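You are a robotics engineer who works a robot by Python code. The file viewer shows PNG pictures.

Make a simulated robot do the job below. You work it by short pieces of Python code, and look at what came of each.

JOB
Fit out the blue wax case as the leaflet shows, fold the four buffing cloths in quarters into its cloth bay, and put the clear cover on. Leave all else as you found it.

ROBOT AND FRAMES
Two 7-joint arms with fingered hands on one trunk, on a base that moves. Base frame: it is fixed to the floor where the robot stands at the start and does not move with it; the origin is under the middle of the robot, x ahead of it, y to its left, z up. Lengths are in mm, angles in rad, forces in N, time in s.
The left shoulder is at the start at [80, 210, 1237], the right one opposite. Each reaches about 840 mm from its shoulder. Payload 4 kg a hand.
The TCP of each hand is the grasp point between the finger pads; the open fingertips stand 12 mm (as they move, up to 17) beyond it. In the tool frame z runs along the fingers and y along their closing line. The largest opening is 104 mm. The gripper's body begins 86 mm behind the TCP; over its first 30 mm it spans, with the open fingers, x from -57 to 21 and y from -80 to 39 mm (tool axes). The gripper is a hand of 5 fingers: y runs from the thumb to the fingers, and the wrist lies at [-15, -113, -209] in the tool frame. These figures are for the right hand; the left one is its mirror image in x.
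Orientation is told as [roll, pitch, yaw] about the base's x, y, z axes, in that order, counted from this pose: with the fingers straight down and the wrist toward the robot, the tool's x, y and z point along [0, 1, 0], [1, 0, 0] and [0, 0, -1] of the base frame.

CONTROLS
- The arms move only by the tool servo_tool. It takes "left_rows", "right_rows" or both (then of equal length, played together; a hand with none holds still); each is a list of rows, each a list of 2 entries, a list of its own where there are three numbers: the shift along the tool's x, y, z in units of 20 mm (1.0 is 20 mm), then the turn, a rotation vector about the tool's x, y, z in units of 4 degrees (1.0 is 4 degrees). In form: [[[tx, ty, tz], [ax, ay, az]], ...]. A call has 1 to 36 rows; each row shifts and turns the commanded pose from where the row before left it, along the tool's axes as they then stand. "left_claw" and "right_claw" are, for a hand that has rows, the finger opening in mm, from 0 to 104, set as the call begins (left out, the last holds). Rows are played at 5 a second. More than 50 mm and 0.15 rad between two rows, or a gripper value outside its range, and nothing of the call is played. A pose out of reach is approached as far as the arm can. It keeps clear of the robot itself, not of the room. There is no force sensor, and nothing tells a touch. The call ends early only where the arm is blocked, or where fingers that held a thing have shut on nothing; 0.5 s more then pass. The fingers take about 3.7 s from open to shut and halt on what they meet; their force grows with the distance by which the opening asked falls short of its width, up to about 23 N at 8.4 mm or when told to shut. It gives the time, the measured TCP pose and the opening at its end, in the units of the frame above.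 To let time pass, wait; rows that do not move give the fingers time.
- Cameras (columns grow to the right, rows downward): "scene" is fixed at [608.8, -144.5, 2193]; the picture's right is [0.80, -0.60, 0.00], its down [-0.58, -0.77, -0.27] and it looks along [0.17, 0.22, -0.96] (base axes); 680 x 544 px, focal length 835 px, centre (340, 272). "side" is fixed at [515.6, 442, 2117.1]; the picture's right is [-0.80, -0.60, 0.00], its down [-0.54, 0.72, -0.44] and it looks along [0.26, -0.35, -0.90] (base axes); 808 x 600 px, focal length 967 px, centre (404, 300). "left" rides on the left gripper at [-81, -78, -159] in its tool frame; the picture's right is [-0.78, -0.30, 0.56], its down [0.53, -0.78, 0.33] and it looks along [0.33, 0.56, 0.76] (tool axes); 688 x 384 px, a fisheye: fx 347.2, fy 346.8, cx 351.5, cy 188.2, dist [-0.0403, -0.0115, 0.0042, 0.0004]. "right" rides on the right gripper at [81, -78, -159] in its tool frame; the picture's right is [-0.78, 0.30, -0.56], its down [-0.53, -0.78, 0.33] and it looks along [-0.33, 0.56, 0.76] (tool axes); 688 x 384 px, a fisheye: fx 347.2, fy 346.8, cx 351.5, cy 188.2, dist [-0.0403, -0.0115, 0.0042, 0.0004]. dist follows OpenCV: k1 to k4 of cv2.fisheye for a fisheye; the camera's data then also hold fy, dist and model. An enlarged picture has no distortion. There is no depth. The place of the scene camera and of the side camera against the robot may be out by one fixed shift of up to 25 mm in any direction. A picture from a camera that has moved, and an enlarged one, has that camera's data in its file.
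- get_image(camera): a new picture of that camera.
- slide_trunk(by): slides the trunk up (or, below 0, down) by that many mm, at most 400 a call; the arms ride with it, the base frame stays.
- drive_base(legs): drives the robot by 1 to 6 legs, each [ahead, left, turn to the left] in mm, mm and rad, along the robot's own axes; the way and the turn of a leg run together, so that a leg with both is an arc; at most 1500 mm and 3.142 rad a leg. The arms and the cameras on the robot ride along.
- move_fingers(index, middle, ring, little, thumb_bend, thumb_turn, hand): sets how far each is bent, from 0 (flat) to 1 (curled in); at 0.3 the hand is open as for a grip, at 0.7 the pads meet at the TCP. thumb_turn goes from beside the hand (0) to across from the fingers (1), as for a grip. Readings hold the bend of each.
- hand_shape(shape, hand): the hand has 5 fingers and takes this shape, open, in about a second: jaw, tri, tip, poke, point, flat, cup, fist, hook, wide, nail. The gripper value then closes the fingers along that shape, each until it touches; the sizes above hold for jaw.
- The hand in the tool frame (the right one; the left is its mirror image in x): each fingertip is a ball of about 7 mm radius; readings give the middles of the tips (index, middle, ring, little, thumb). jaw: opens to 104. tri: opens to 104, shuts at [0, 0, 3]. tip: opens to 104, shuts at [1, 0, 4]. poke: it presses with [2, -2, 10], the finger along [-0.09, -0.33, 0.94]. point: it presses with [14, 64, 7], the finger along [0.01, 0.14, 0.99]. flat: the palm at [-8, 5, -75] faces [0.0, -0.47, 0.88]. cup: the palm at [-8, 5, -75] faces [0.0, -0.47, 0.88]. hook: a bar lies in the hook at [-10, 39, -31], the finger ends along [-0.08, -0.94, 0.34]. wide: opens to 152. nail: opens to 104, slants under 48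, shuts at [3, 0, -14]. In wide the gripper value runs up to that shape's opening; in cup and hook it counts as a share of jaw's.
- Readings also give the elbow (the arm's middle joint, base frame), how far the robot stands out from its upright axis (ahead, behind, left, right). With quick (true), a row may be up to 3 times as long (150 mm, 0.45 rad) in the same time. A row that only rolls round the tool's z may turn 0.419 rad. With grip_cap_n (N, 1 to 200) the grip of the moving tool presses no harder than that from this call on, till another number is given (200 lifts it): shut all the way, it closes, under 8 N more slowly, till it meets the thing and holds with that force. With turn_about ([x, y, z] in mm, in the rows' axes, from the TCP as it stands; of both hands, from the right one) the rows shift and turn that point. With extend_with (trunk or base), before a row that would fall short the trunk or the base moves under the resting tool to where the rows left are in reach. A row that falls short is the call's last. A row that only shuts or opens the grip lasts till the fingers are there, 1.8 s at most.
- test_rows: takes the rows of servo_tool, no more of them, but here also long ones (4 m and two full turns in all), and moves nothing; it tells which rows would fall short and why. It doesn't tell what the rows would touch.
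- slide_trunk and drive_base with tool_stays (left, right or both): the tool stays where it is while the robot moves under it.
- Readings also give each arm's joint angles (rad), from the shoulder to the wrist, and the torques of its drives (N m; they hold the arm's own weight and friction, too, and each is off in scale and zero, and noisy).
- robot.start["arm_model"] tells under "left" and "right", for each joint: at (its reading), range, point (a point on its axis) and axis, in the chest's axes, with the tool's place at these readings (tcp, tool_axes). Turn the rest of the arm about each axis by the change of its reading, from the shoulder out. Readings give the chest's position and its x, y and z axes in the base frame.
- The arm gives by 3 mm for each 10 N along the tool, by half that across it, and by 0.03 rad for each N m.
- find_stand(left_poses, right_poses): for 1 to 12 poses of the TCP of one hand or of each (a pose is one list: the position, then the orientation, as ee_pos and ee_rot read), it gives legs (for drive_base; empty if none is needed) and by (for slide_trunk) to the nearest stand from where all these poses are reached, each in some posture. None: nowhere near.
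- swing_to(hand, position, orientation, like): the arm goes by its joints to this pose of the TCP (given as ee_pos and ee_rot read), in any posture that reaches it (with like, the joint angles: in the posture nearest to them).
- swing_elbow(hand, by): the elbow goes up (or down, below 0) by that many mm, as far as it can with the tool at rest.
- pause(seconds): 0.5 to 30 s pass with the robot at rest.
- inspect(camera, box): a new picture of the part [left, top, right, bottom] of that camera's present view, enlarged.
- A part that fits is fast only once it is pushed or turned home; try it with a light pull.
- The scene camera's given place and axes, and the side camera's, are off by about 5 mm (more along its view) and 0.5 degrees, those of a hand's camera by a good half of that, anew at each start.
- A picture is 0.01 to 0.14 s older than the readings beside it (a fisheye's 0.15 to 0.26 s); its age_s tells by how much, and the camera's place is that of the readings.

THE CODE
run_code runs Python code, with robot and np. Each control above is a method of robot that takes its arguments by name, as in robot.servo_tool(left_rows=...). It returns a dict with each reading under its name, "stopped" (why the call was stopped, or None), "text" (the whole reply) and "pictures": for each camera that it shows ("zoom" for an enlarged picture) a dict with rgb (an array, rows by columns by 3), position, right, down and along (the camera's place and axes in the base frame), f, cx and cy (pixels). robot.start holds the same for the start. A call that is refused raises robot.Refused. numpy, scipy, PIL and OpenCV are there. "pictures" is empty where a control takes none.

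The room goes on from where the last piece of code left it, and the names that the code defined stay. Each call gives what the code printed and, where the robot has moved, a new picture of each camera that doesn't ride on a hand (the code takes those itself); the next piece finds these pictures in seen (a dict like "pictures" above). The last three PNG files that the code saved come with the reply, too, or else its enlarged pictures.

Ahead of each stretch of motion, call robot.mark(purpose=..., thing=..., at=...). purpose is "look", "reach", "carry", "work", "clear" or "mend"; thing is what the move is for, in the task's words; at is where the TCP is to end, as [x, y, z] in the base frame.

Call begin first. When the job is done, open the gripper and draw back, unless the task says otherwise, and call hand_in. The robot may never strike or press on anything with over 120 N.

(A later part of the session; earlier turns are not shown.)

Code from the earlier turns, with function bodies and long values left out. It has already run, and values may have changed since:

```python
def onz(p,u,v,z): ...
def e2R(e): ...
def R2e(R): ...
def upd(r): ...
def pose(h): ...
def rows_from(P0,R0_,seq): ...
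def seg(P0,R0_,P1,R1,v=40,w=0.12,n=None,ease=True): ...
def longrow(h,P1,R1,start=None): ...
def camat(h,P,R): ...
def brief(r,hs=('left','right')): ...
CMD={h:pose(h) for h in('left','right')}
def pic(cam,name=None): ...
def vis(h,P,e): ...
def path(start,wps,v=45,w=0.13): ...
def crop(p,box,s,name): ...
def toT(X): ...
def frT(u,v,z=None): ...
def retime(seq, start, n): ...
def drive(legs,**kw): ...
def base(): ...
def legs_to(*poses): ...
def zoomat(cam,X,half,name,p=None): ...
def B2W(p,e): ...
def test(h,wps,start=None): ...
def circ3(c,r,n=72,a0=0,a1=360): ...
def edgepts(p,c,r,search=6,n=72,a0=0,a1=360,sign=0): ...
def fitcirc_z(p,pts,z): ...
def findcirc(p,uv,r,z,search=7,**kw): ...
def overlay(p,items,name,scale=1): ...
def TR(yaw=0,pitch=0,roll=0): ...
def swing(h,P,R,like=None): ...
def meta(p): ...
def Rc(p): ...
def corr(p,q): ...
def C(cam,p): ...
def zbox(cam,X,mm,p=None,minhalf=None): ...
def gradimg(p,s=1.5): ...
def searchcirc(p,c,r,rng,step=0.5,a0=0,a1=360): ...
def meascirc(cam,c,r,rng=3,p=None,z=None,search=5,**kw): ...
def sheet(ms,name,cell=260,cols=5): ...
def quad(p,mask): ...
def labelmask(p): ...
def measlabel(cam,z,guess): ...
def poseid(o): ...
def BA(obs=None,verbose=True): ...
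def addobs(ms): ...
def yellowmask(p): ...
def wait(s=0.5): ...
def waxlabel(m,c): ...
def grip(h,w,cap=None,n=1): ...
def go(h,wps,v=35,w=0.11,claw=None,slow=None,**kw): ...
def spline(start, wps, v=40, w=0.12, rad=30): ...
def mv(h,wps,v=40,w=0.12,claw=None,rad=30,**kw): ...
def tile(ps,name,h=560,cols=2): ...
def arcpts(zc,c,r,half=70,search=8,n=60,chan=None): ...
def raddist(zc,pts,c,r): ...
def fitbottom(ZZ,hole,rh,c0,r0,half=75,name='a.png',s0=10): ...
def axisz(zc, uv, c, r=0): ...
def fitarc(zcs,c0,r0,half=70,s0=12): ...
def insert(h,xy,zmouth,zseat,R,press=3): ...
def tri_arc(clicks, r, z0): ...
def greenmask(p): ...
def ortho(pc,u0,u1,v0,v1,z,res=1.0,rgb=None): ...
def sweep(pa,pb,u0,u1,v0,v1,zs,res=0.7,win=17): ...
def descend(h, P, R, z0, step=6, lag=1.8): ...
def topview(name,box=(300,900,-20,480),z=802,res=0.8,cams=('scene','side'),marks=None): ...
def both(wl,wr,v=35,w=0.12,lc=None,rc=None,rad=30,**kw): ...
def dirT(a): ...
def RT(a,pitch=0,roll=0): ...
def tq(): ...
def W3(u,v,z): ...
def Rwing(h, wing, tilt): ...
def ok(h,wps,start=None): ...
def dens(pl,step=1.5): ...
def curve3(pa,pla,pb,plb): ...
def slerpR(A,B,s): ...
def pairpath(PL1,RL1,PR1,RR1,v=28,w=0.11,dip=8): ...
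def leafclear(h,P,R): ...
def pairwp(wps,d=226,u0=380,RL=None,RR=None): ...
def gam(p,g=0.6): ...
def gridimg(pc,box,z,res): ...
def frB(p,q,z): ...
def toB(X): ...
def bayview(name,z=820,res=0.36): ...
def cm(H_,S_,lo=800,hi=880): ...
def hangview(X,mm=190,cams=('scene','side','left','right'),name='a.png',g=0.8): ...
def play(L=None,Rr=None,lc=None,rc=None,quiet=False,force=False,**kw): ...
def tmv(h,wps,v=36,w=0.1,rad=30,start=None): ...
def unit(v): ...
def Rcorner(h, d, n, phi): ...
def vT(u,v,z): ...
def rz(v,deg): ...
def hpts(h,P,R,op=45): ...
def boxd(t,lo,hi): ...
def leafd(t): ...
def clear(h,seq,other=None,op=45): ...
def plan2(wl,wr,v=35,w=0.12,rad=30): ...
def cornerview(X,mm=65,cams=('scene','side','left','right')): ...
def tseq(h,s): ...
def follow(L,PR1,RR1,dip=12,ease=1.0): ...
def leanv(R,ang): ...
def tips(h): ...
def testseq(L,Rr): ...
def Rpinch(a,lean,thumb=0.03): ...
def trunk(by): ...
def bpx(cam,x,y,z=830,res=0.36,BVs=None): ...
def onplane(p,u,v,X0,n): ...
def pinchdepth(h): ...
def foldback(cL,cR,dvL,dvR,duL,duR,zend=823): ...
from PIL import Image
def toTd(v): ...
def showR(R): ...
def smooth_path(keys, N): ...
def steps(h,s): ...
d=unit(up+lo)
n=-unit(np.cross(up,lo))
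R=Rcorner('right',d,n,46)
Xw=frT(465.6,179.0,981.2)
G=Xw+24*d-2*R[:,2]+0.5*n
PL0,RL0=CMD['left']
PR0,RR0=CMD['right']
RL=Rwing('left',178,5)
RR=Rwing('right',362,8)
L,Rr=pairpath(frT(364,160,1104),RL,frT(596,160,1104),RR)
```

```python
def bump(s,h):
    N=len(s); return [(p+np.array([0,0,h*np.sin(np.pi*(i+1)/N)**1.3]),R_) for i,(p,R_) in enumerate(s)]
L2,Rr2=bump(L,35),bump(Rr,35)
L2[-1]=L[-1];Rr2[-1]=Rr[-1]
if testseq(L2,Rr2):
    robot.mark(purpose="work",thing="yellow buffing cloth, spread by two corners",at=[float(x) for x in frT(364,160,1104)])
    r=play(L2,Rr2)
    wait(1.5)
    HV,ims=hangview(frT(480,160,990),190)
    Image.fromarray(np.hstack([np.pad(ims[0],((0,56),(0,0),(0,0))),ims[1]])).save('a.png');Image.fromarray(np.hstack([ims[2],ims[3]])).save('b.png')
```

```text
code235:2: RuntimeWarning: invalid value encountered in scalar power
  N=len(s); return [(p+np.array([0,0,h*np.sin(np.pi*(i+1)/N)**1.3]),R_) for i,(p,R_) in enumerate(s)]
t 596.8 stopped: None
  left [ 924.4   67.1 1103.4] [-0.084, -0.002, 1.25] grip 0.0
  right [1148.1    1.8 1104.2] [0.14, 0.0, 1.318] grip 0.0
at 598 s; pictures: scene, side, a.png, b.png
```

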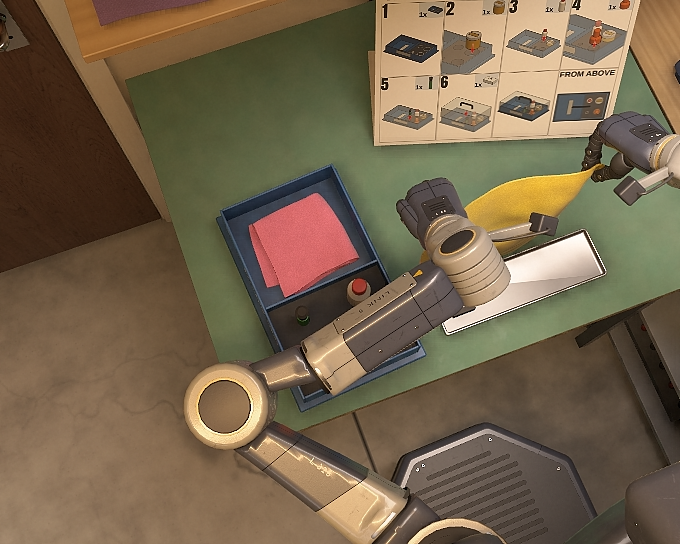

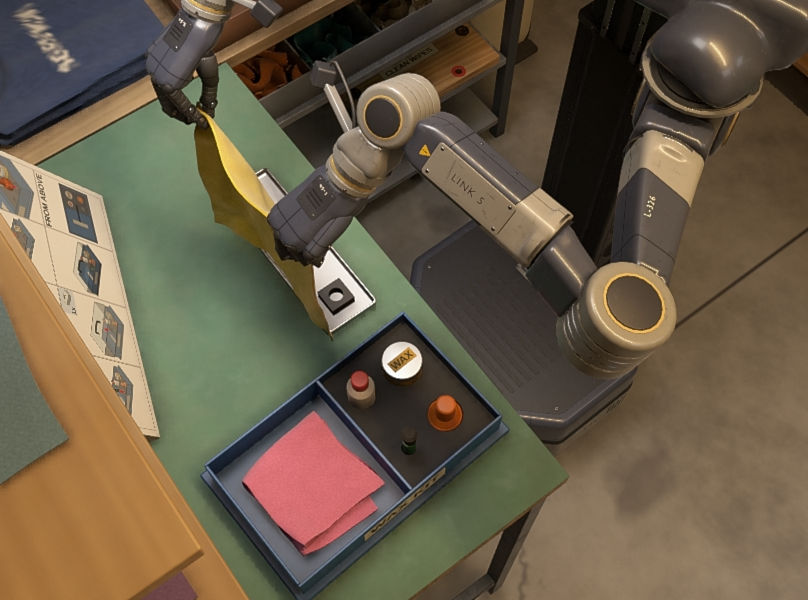

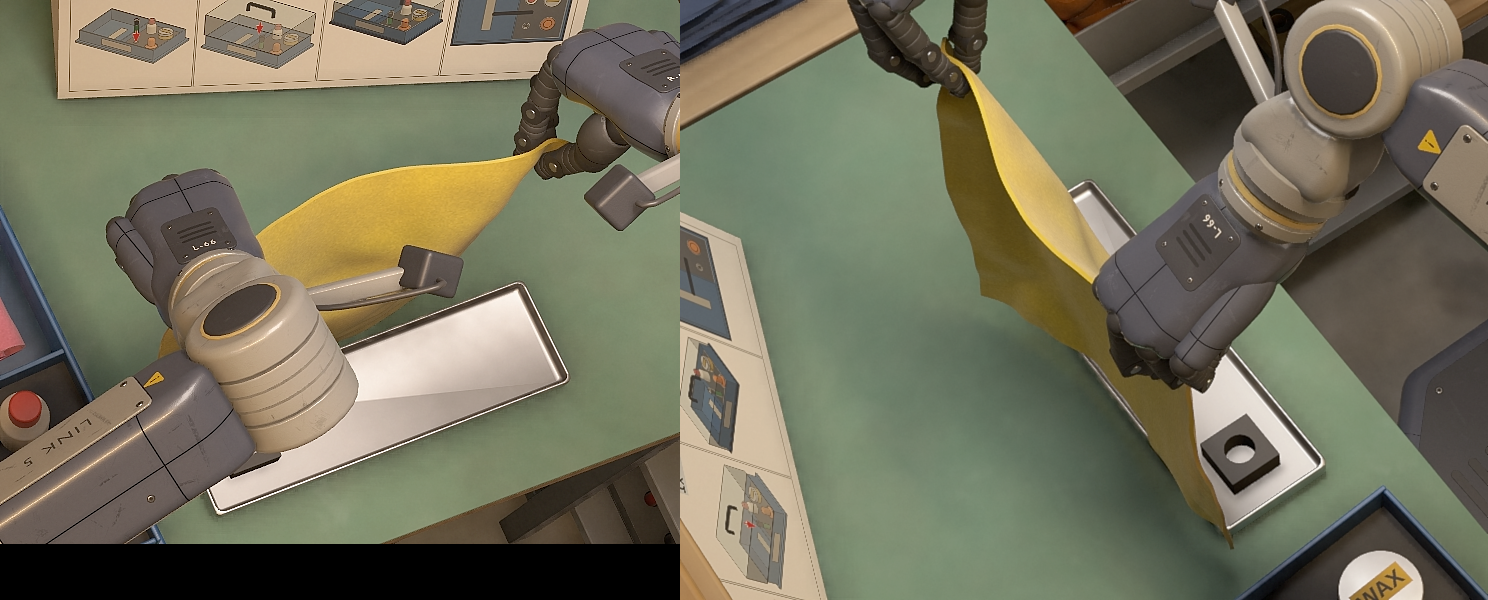

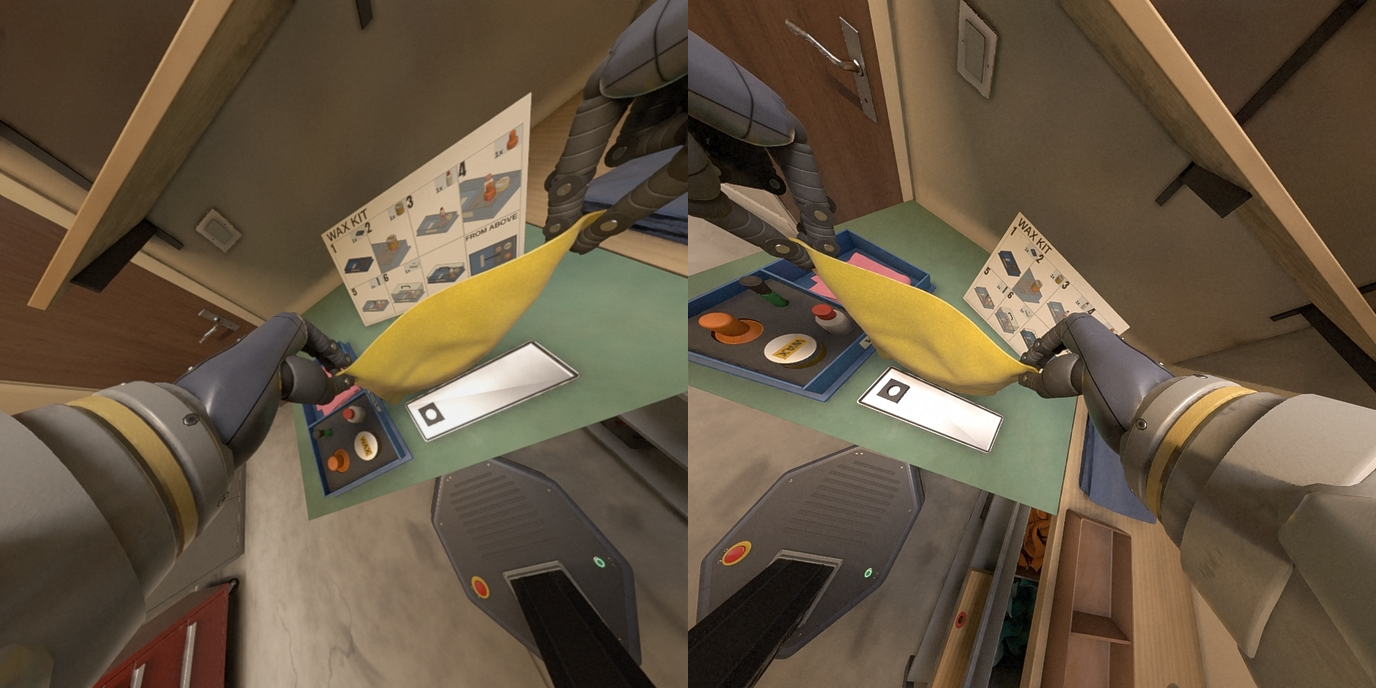

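```python
for z in (845,855,865):
    print(z,toT(onz(HV['side'],1232-680,548,z)).round(0),toT(onz(HV['side'],981-680,295,z)).round(0))
e_=curve3(HV['side'],[(x-680,y) for x,y in [(975,90),(990,140),(1005,185),(1030,225),(1060,255),(1090,280)]],HV['scene'],[(545,146),(500,158),(450,164),(400,169),(350,178),(310,198),(262,230)])
for p_,er in e_: print(np.round(p_,1),np.round(er,1))
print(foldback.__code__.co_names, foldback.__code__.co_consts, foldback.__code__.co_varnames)
```

```text
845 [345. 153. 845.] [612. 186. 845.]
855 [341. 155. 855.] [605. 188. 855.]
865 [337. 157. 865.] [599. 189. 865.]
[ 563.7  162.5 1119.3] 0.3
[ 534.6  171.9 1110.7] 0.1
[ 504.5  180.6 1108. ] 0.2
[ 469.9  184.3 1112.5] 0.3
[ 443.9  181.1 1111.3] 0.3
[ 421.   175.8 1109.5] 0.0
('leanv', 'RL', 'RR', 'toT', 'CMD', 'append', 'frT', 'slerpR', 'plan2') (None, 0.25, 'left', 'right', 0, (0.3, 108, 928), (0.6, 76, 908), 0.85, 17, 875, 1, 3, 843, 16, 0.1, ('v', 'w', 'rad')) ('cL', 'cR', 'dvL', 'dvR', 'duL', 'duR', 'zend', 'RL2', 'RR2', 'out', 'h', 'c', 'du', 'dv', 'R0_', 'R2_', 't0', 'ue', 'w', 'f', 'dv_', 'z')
at 598 s; pictures: none, as the robot has not moved
```

```python
uL=366;uR=uL+238
wl=[(frT(uL,174,1086),RL),(frT(uL,200,1054),RL),(frT(uL,318,942),RL)]
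wr=[(frT(uR,172,1086),RR),(frT(uR,198,1054),RR),(frT(uR,318,942),RR)]
L,Rr=plan2(wl,wr,v=16,w=0.1,rad=25)
if testseq(L,Rr):
    robot.mark(purpose="work",thing="yellow buffing cloth, lay on the table",at=[float(x) for x in frT(uL,318,942)])
    r=play(L,Rr)
    wait(0.7)
    topview('a.png',box=(280,700,100,420),z=805,res=0.6)
```

```text
16 rows True L {'case': 91, 'parts': 111, 'hand': 62} R {'leaf': 58}
t 602.0 stopped: None
  left [970.5 217.7 941.2] [-0.085, -0.002, 1.248] grip 0.0
  right [1200.1  150.6  941.1] [0.141, 0.0, 1.318] grip 0.0
at 603 s; pictures: scene, side, a.png
```

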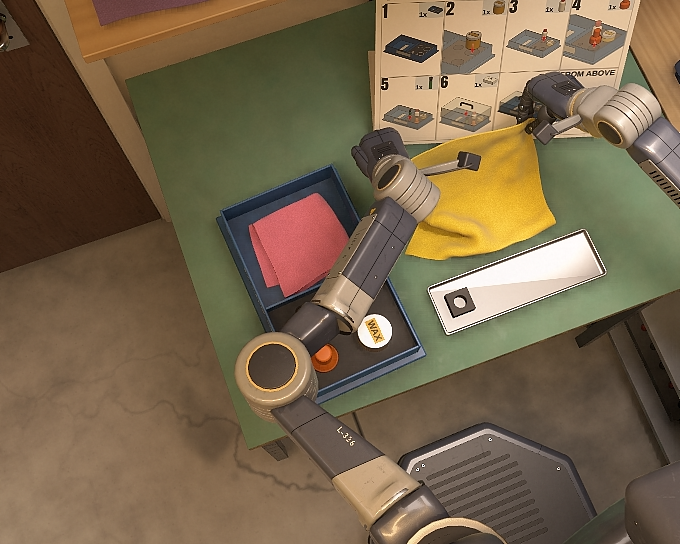

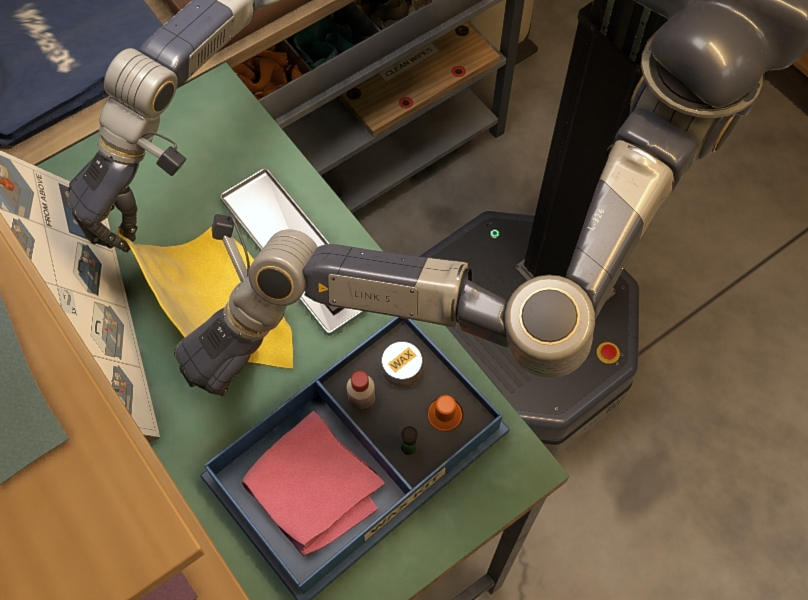

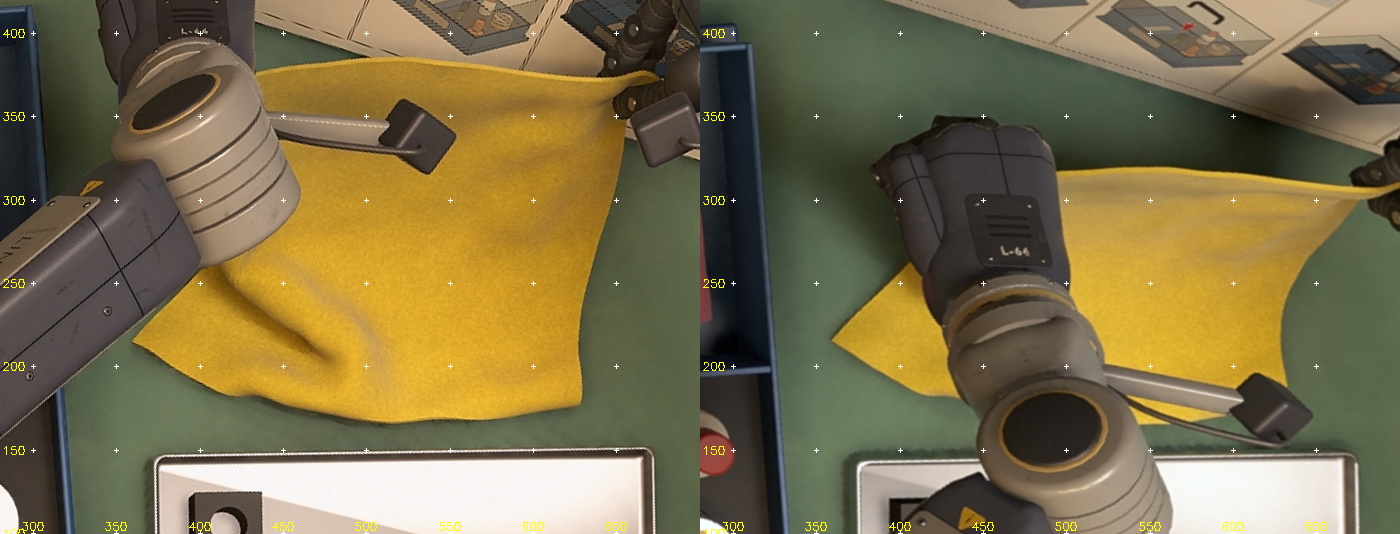

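```python
wl=[(frT(uL,232,1042),RL)]
wr=[(frT(uR,232,1040),RR)]
L,Rr=plan2(wl,wr,v=18,w=0.1,rad=25)
robot.mark(purpose="mend",thing="yellow buffing cloth, ridge at the hem",at=[float(x) for x in frT(uL,232,1042)])
r=play(L,Rr)
wait(0.7)
topview('c.png',box=(280,700,100,420),z=805,res=0.6)
HV,ims=hangview(frT(480,190,860),170)
Image.fromarray(np.hstack([np.pad(ims[0],((0,56),(0,0),(0,0))),ims[1]])).save('a.png');Image.fromarray(np.hstack([ims[2],ims[3]])).save('b.png')
```

```text
9 rows True L {'case': 97, 'parts': 114, 'hand': 66} R {'leaf': 67}
t 604.8 stopped: None
  left [ 946.1  135.3 1041.3] [-0.084, -0.004, 1.248] grip 0.0
  right [1176.1   67.9 1039.6] [0.14, -0.002, 1.318] grip 0.0
at 606 s; pictures: scene, side, c.png, a.png, b.png
```

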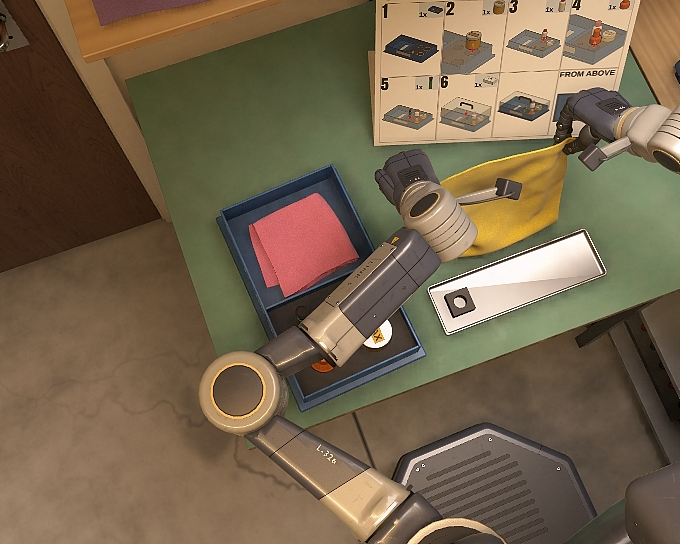

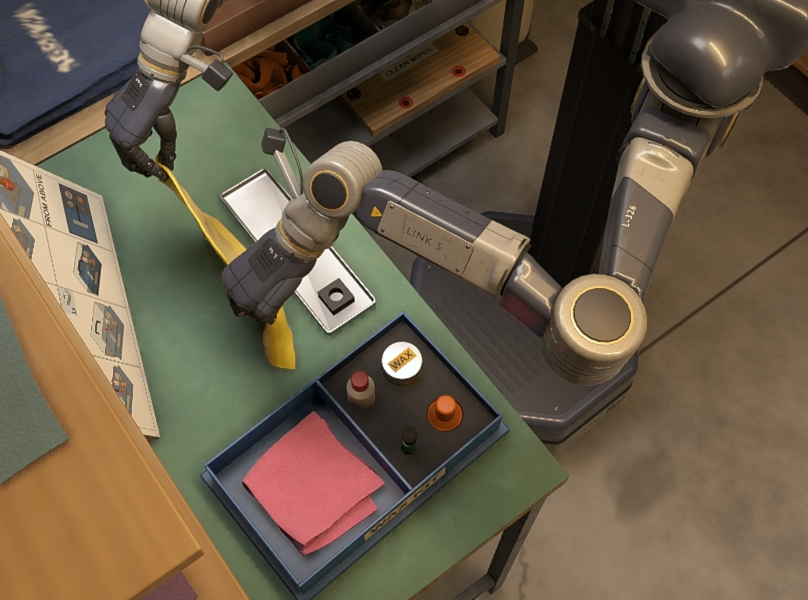

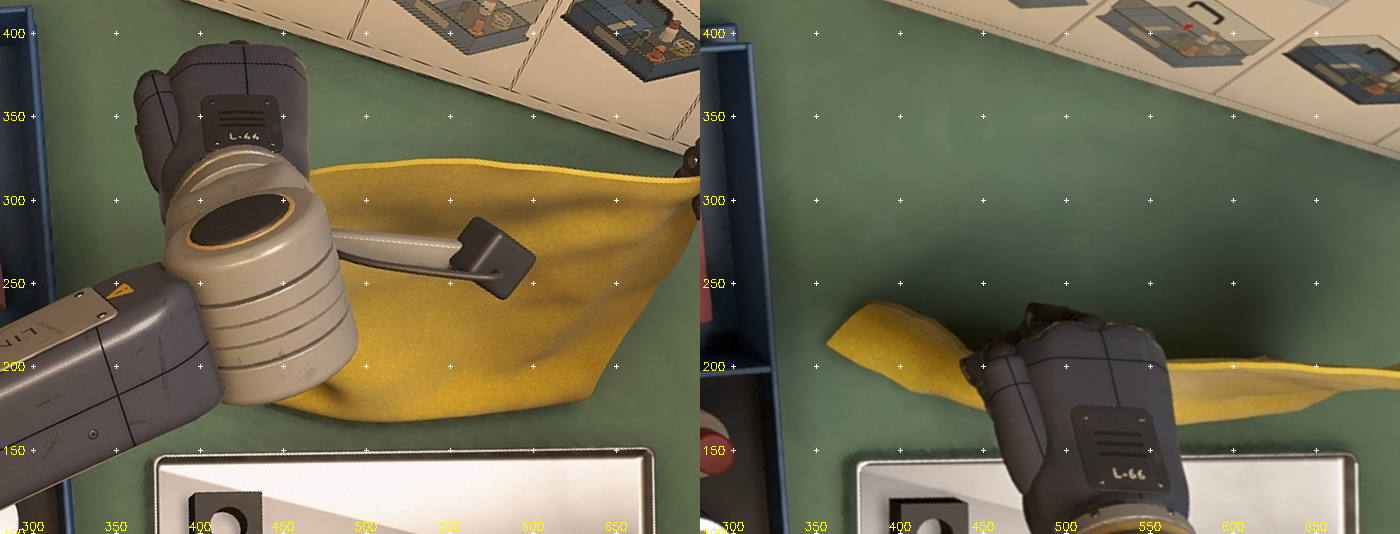

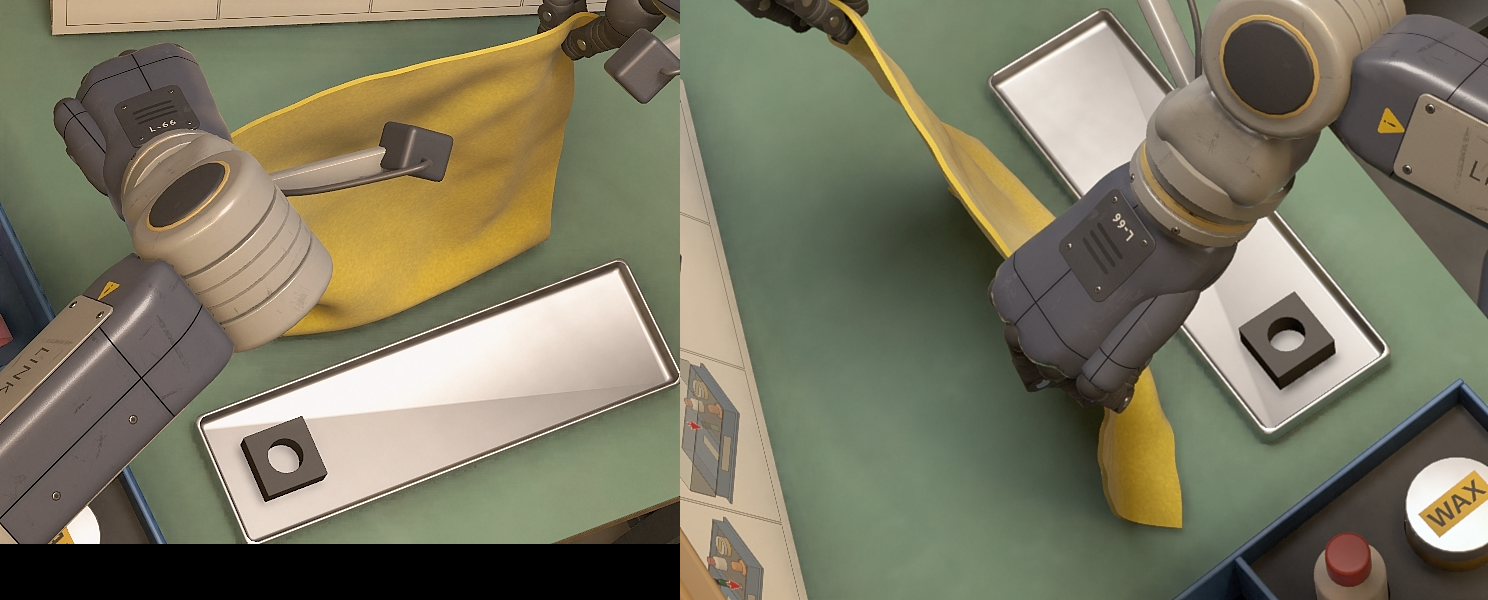

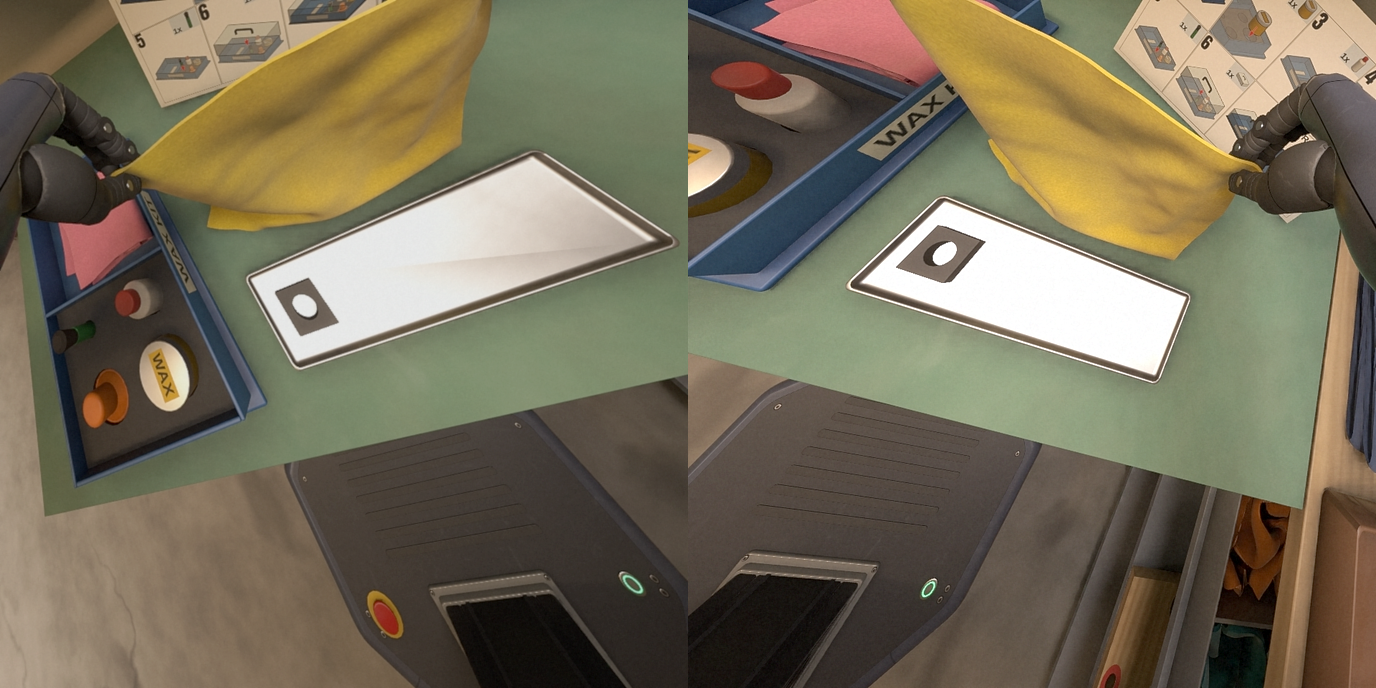

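```python
wl=[(frT(uL,196,1066),RL)]
wr=[(frT(uR,212,1048),RR)]
L,Rr=plan2(wl,wr,v=12,w=0.1,rad=25)
robot.mark(purpose="mend",thing="yellow buffing cloth, ridge at the hem",at=[float(x) for x in frT(uL,196,1066)])
r=play(L,Rr)
wait(1.0)
topview('c.png',box=(280,700,100,420),z=805,res=0.6)
HV,ims=hangview(frT(480,190,860),170)
Image.fromarray(np.hstack([np.pad(ims[0],((0,56),(0,0),(0,0))),ims[1]])).save('a.png');Image.fromarray(np.hstack([ims[2],ims[3]])).save('b.png')
```

```text
5 rows True L {'hand': 66} R {}
t 607.0 stopped: None
  left [ 936.   100.7 1065.4] [-0.084, -0.004, 1.248] grip 0.0
  right [1170.3   49.  1046.9] [0.14, 0.0, 1.318] grip 0.0
at 608 s; pictures: scene, side, c.png, a.png, b.png
```

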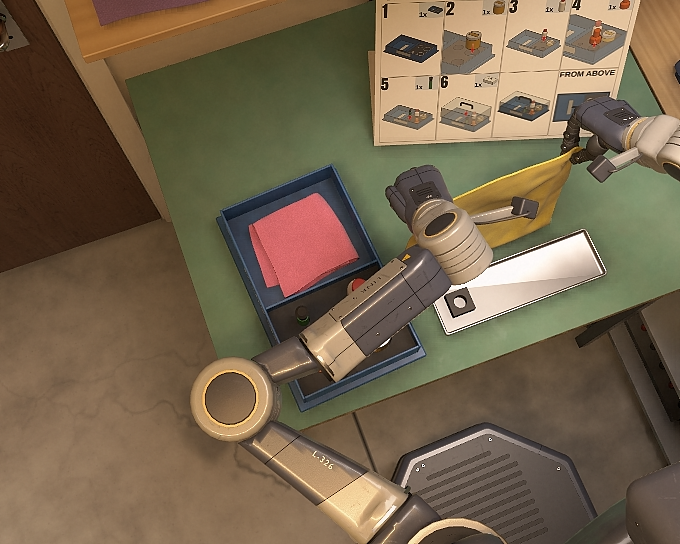

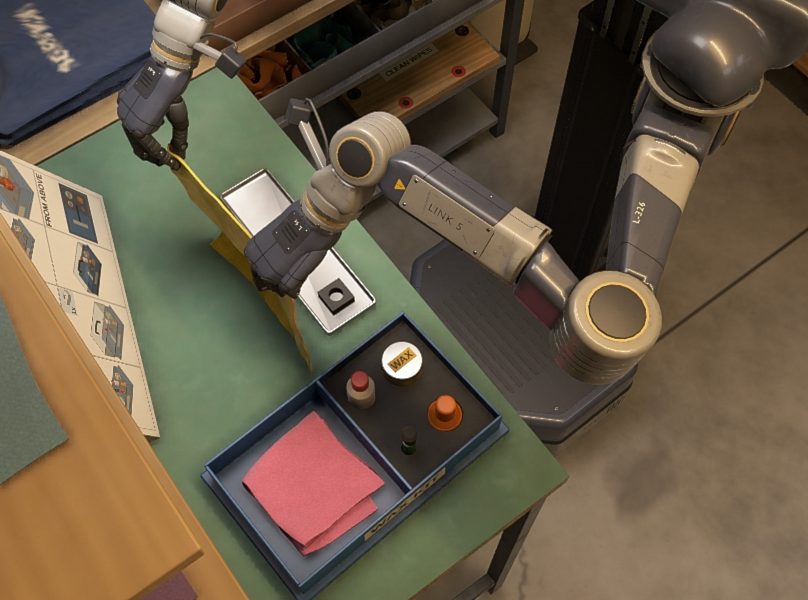

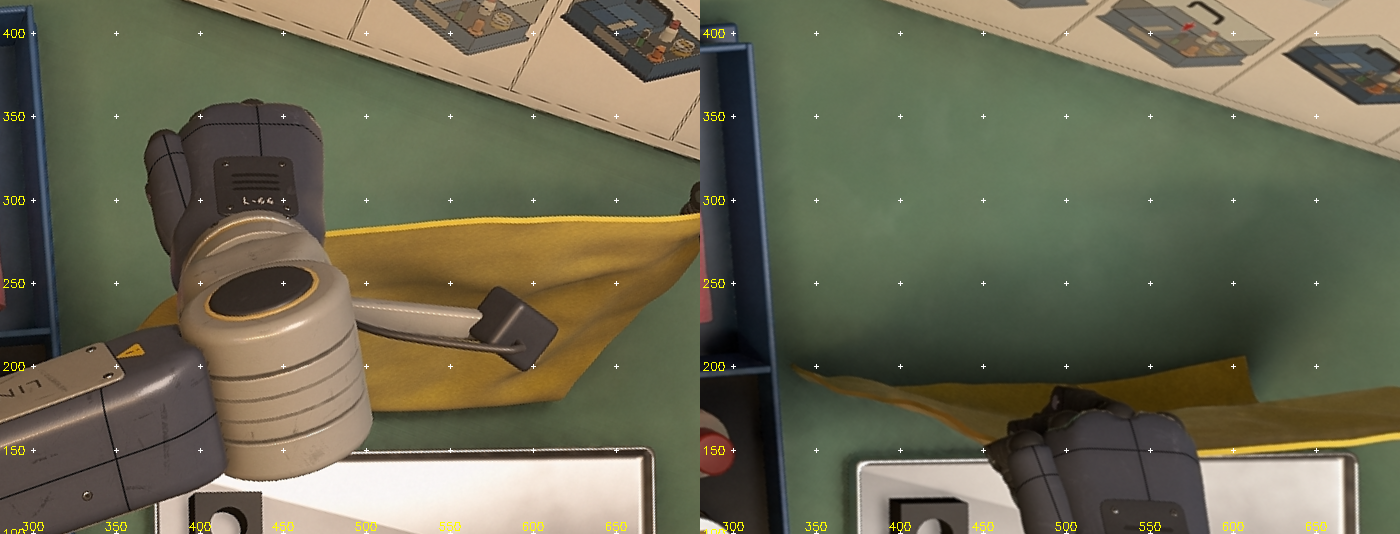

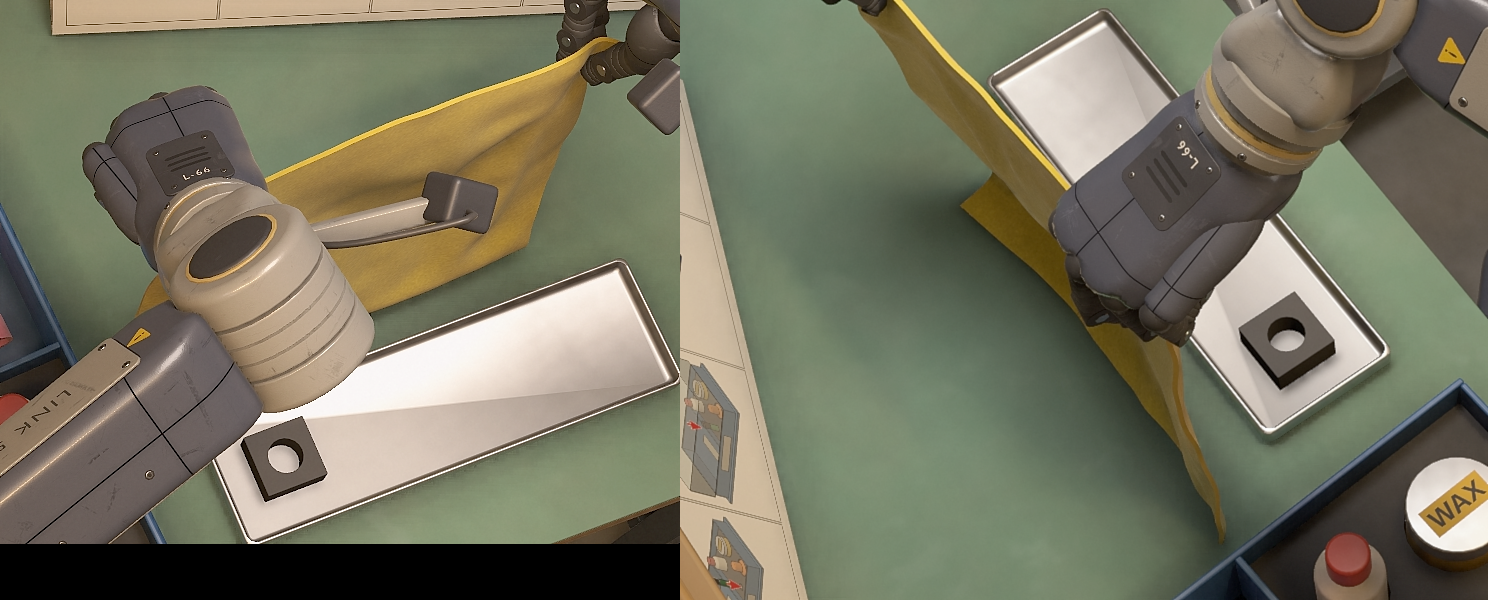

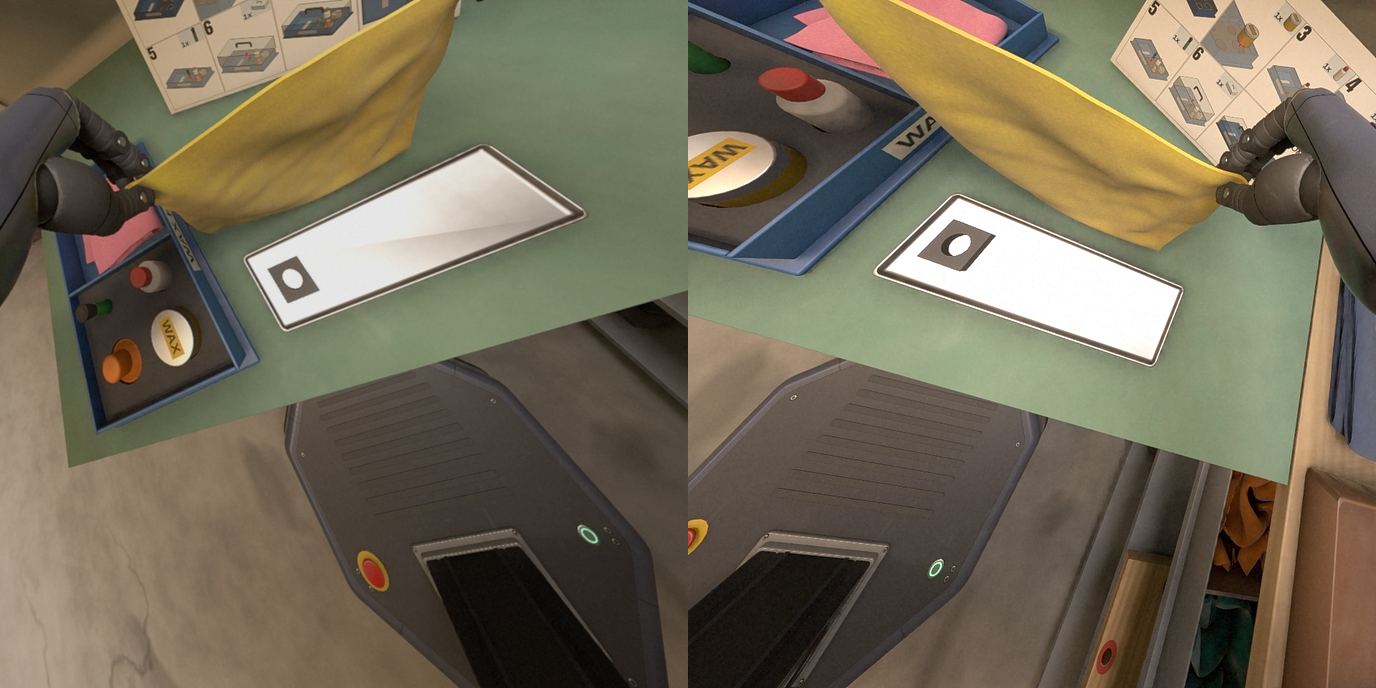

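```python
uL=368;uR=uL+238
wl=[(frT(uL,190,1080),RL),(frT(uL,162,1082),RL)]
wr=[(frT(uR,195,1078),RR),(frT(uR,154,1082),RR)]
L,Rr=plan2(wl,wr,v=10,w=0.1,rad=15)
robot.mark(purpose="mend",thing="yellow buffing cloth, tucked hem",at=[float(x) for x in frT(uL,162,1082)])
r=play(L,Rr)
wait(1.5)
HV,ims=hangview(frT(480,170,840),170)
Image.fromarray(np.hstack([np.pad(ims[0],((0,56),(0,0),(0,0))),ims[1]])).save('a.png');Image.fromarray(np.hstack([ims[2],ims[3]])).save('b.png')
topview('c.png',box=(280,700,100,420),z=818,res=0.6)
```

```text
9 rows True L {'hand': 66} R {}
t 610.1 stopped: None
  left [ 928.1   67.8 1081.3] [-0.084, -0.004, 1.248] grip 0.0
  right [1156.3   -7.  1081.5] [0.14, -0.002, 1.318] grip 0.0
at 612 s; pictures: scene, side, a.png, b.png, c.png
```

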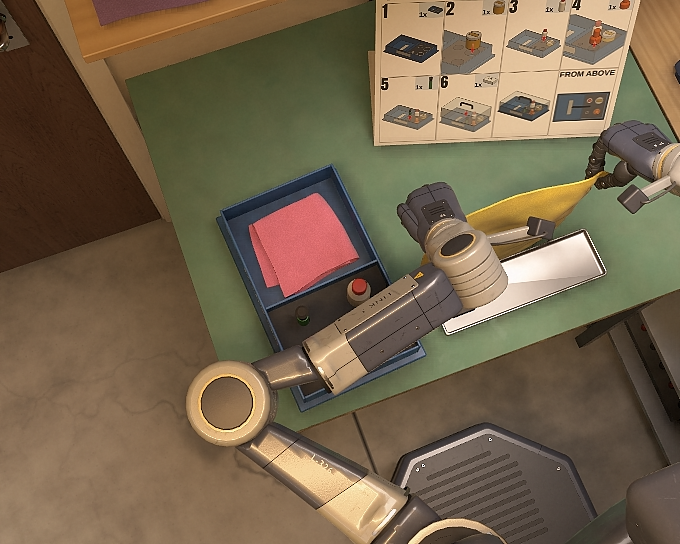

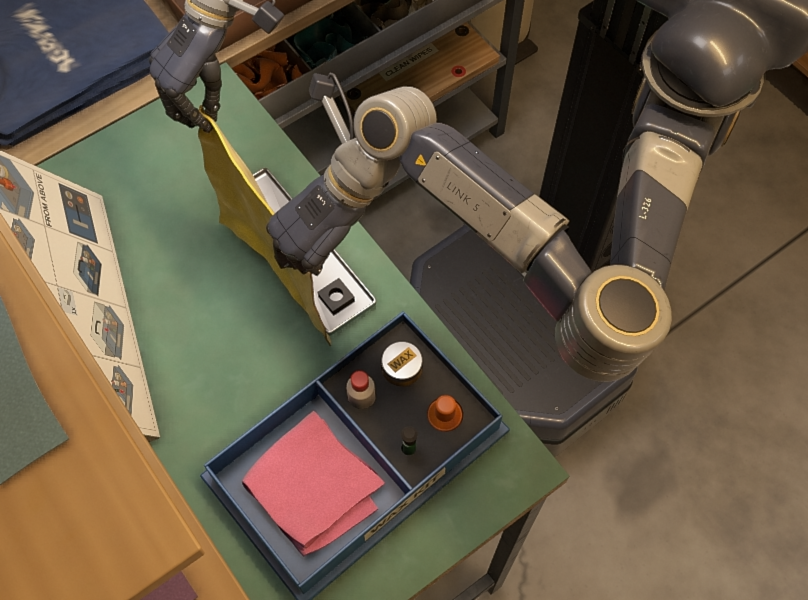

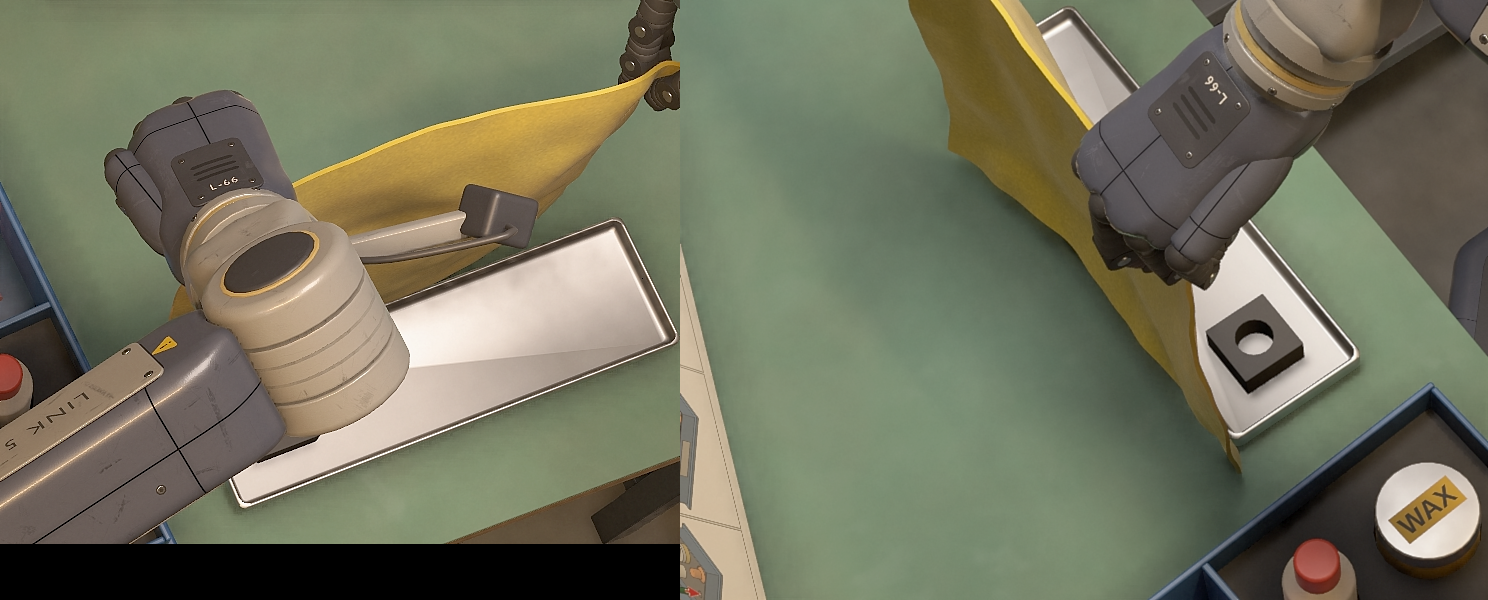

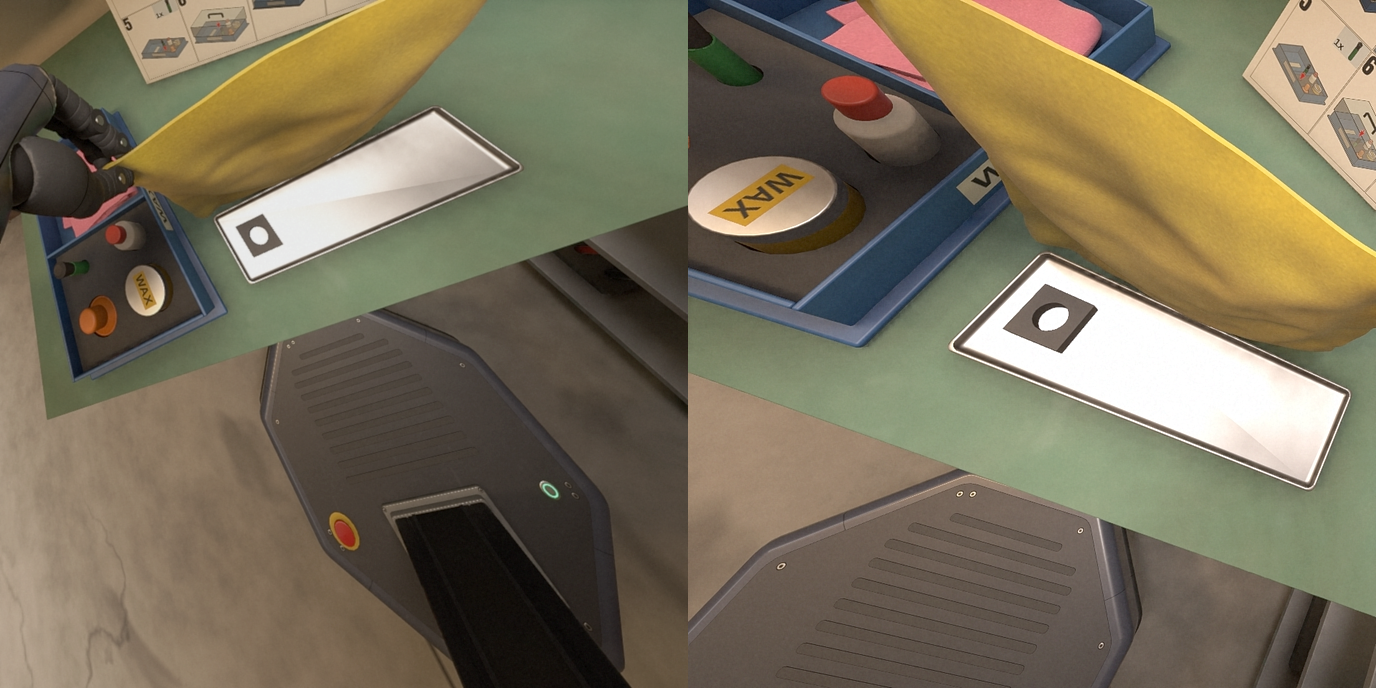

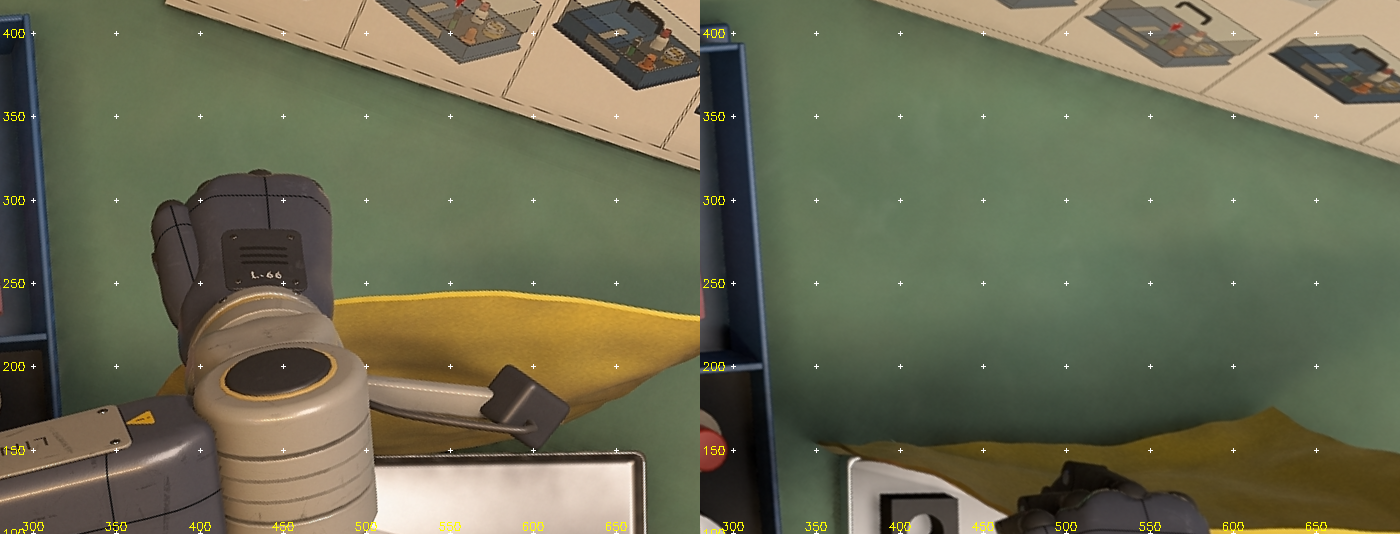

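```python
LAY=[(176,1069),(205,1062),(250,1053),(288,1028),(320,944)]
wl=[(frT(uL,v_,z_),RL) for v_,z_ in LAY]
wr=[(frT(uR,v_-(4 if i<2 else 0),z_),RR) for i,(v_,z_) in enumerate(LAY)]
L,Rr=plan2(wl,wr,v=14,w=0.1,rad=15)
if testseq(L,Rr):
    robot.mark(purpose="work",thing="yellow buffing cloth, lay on the table",at=[float(x) for x in frT(uL,320,944)])
    r=play(L,Rr)
    wait(0.7)
    topview('a.png',box=(280,700,100,420),z=805,res=0.6)
```

```text
18 rows True L {'case': 94, 'hand': 66} R {'leaf': 56}
t 615.7 stopped: None
  left [973.3 219.2 943.6] [-0.084, -0.002, 1.248] grip 0.0
  right [1203.   152.1  942.6] [0.141, 0.004, 1.318] grip 0.0
at 616 s; pictures: scene, side, a.png
```

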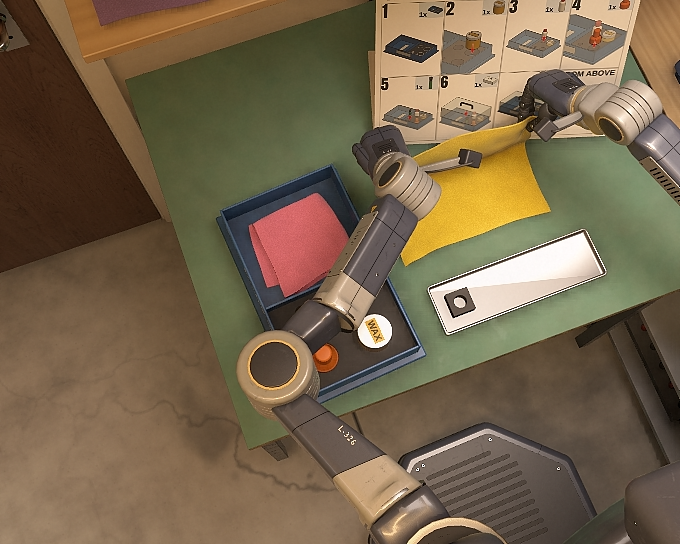

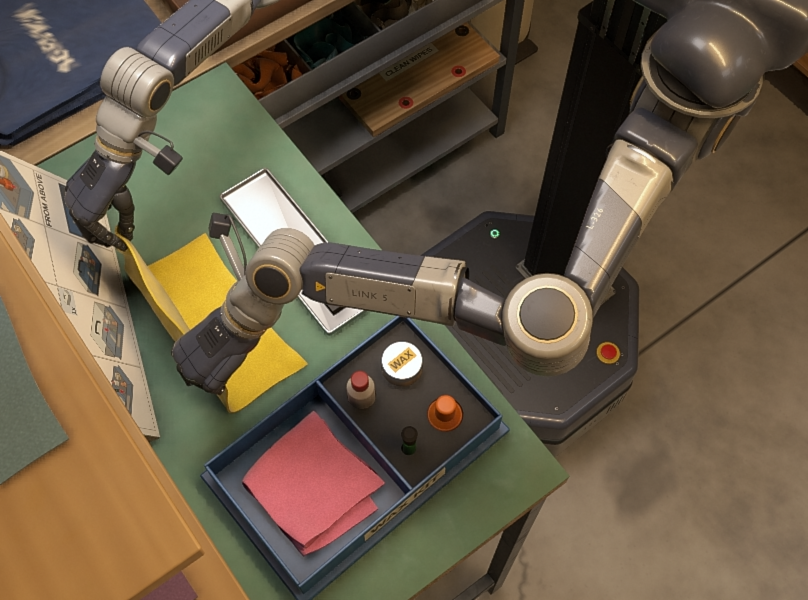

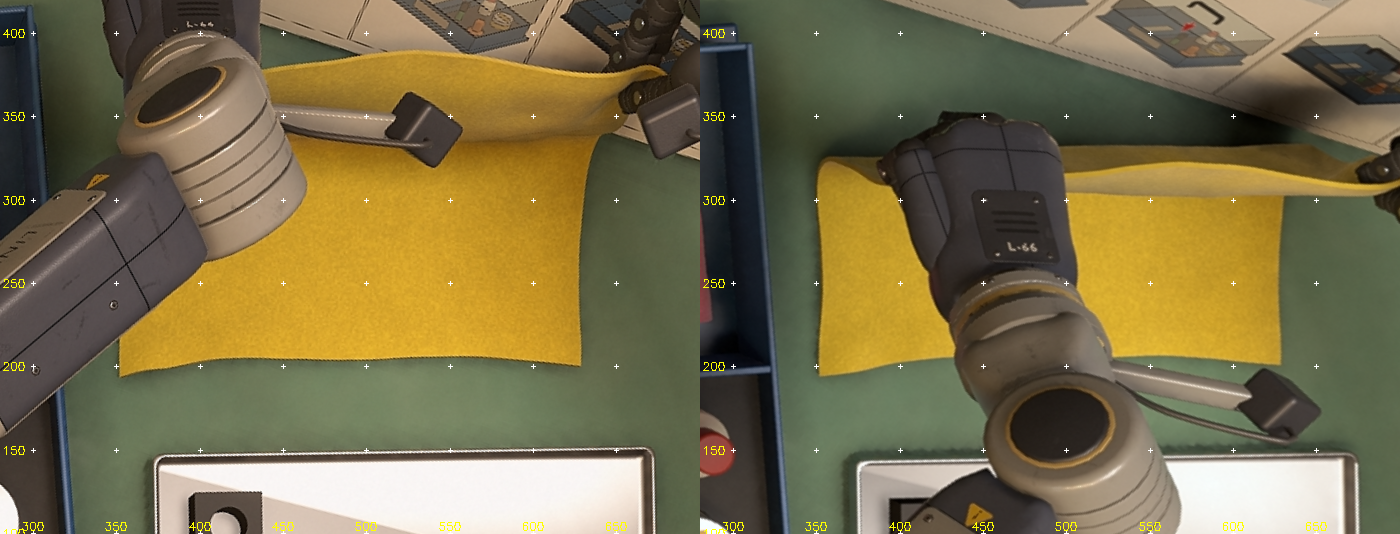

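```python
out=foldback((351,197),(629,201),34,34,19,19)
print(type(out),len(out))
L,Rr=out
print([toT(a[0]).round(0).tolist() for a in L]); print(showR(L[-1][1]),showR(Rr[-1][1]), toT(Rr[-1][0]))
```

```text
11 rows True L {'table': 1, 'tray': 25, 'case': 21, 'parts': 8, 'hand': 66} R {'table': 1, 'tray': 28, 'leaf': 57}
<class 'tuple'> 2
[[368.0, 314.0, 937.0], [369.0, 302.0, 927.0], [369.0, 289.0, 918.0], [369.0, 277.0, 910.0], [369.0, 266.0, 898.0], [370.0, 257.0, 887.0], [370.0, 248.0, 873.0], [370.0, 241.0, 860.0], [370.0, 236.0, 845.0], [370.0, 232.0, 829.0], [370.0, 231.0, 823.0]]
[[-1.0, 0.06, -0.08], [0.03, 0.97, 0.25], [0.09, 0.24, -0.97]] [[-0.99, -0.07, 0.13], [-0.03, 0.97, 0.25], [-0.14, 0.24, -0.96]] [610. 235. 823.]
at 616 s; pictures: scene, side
```

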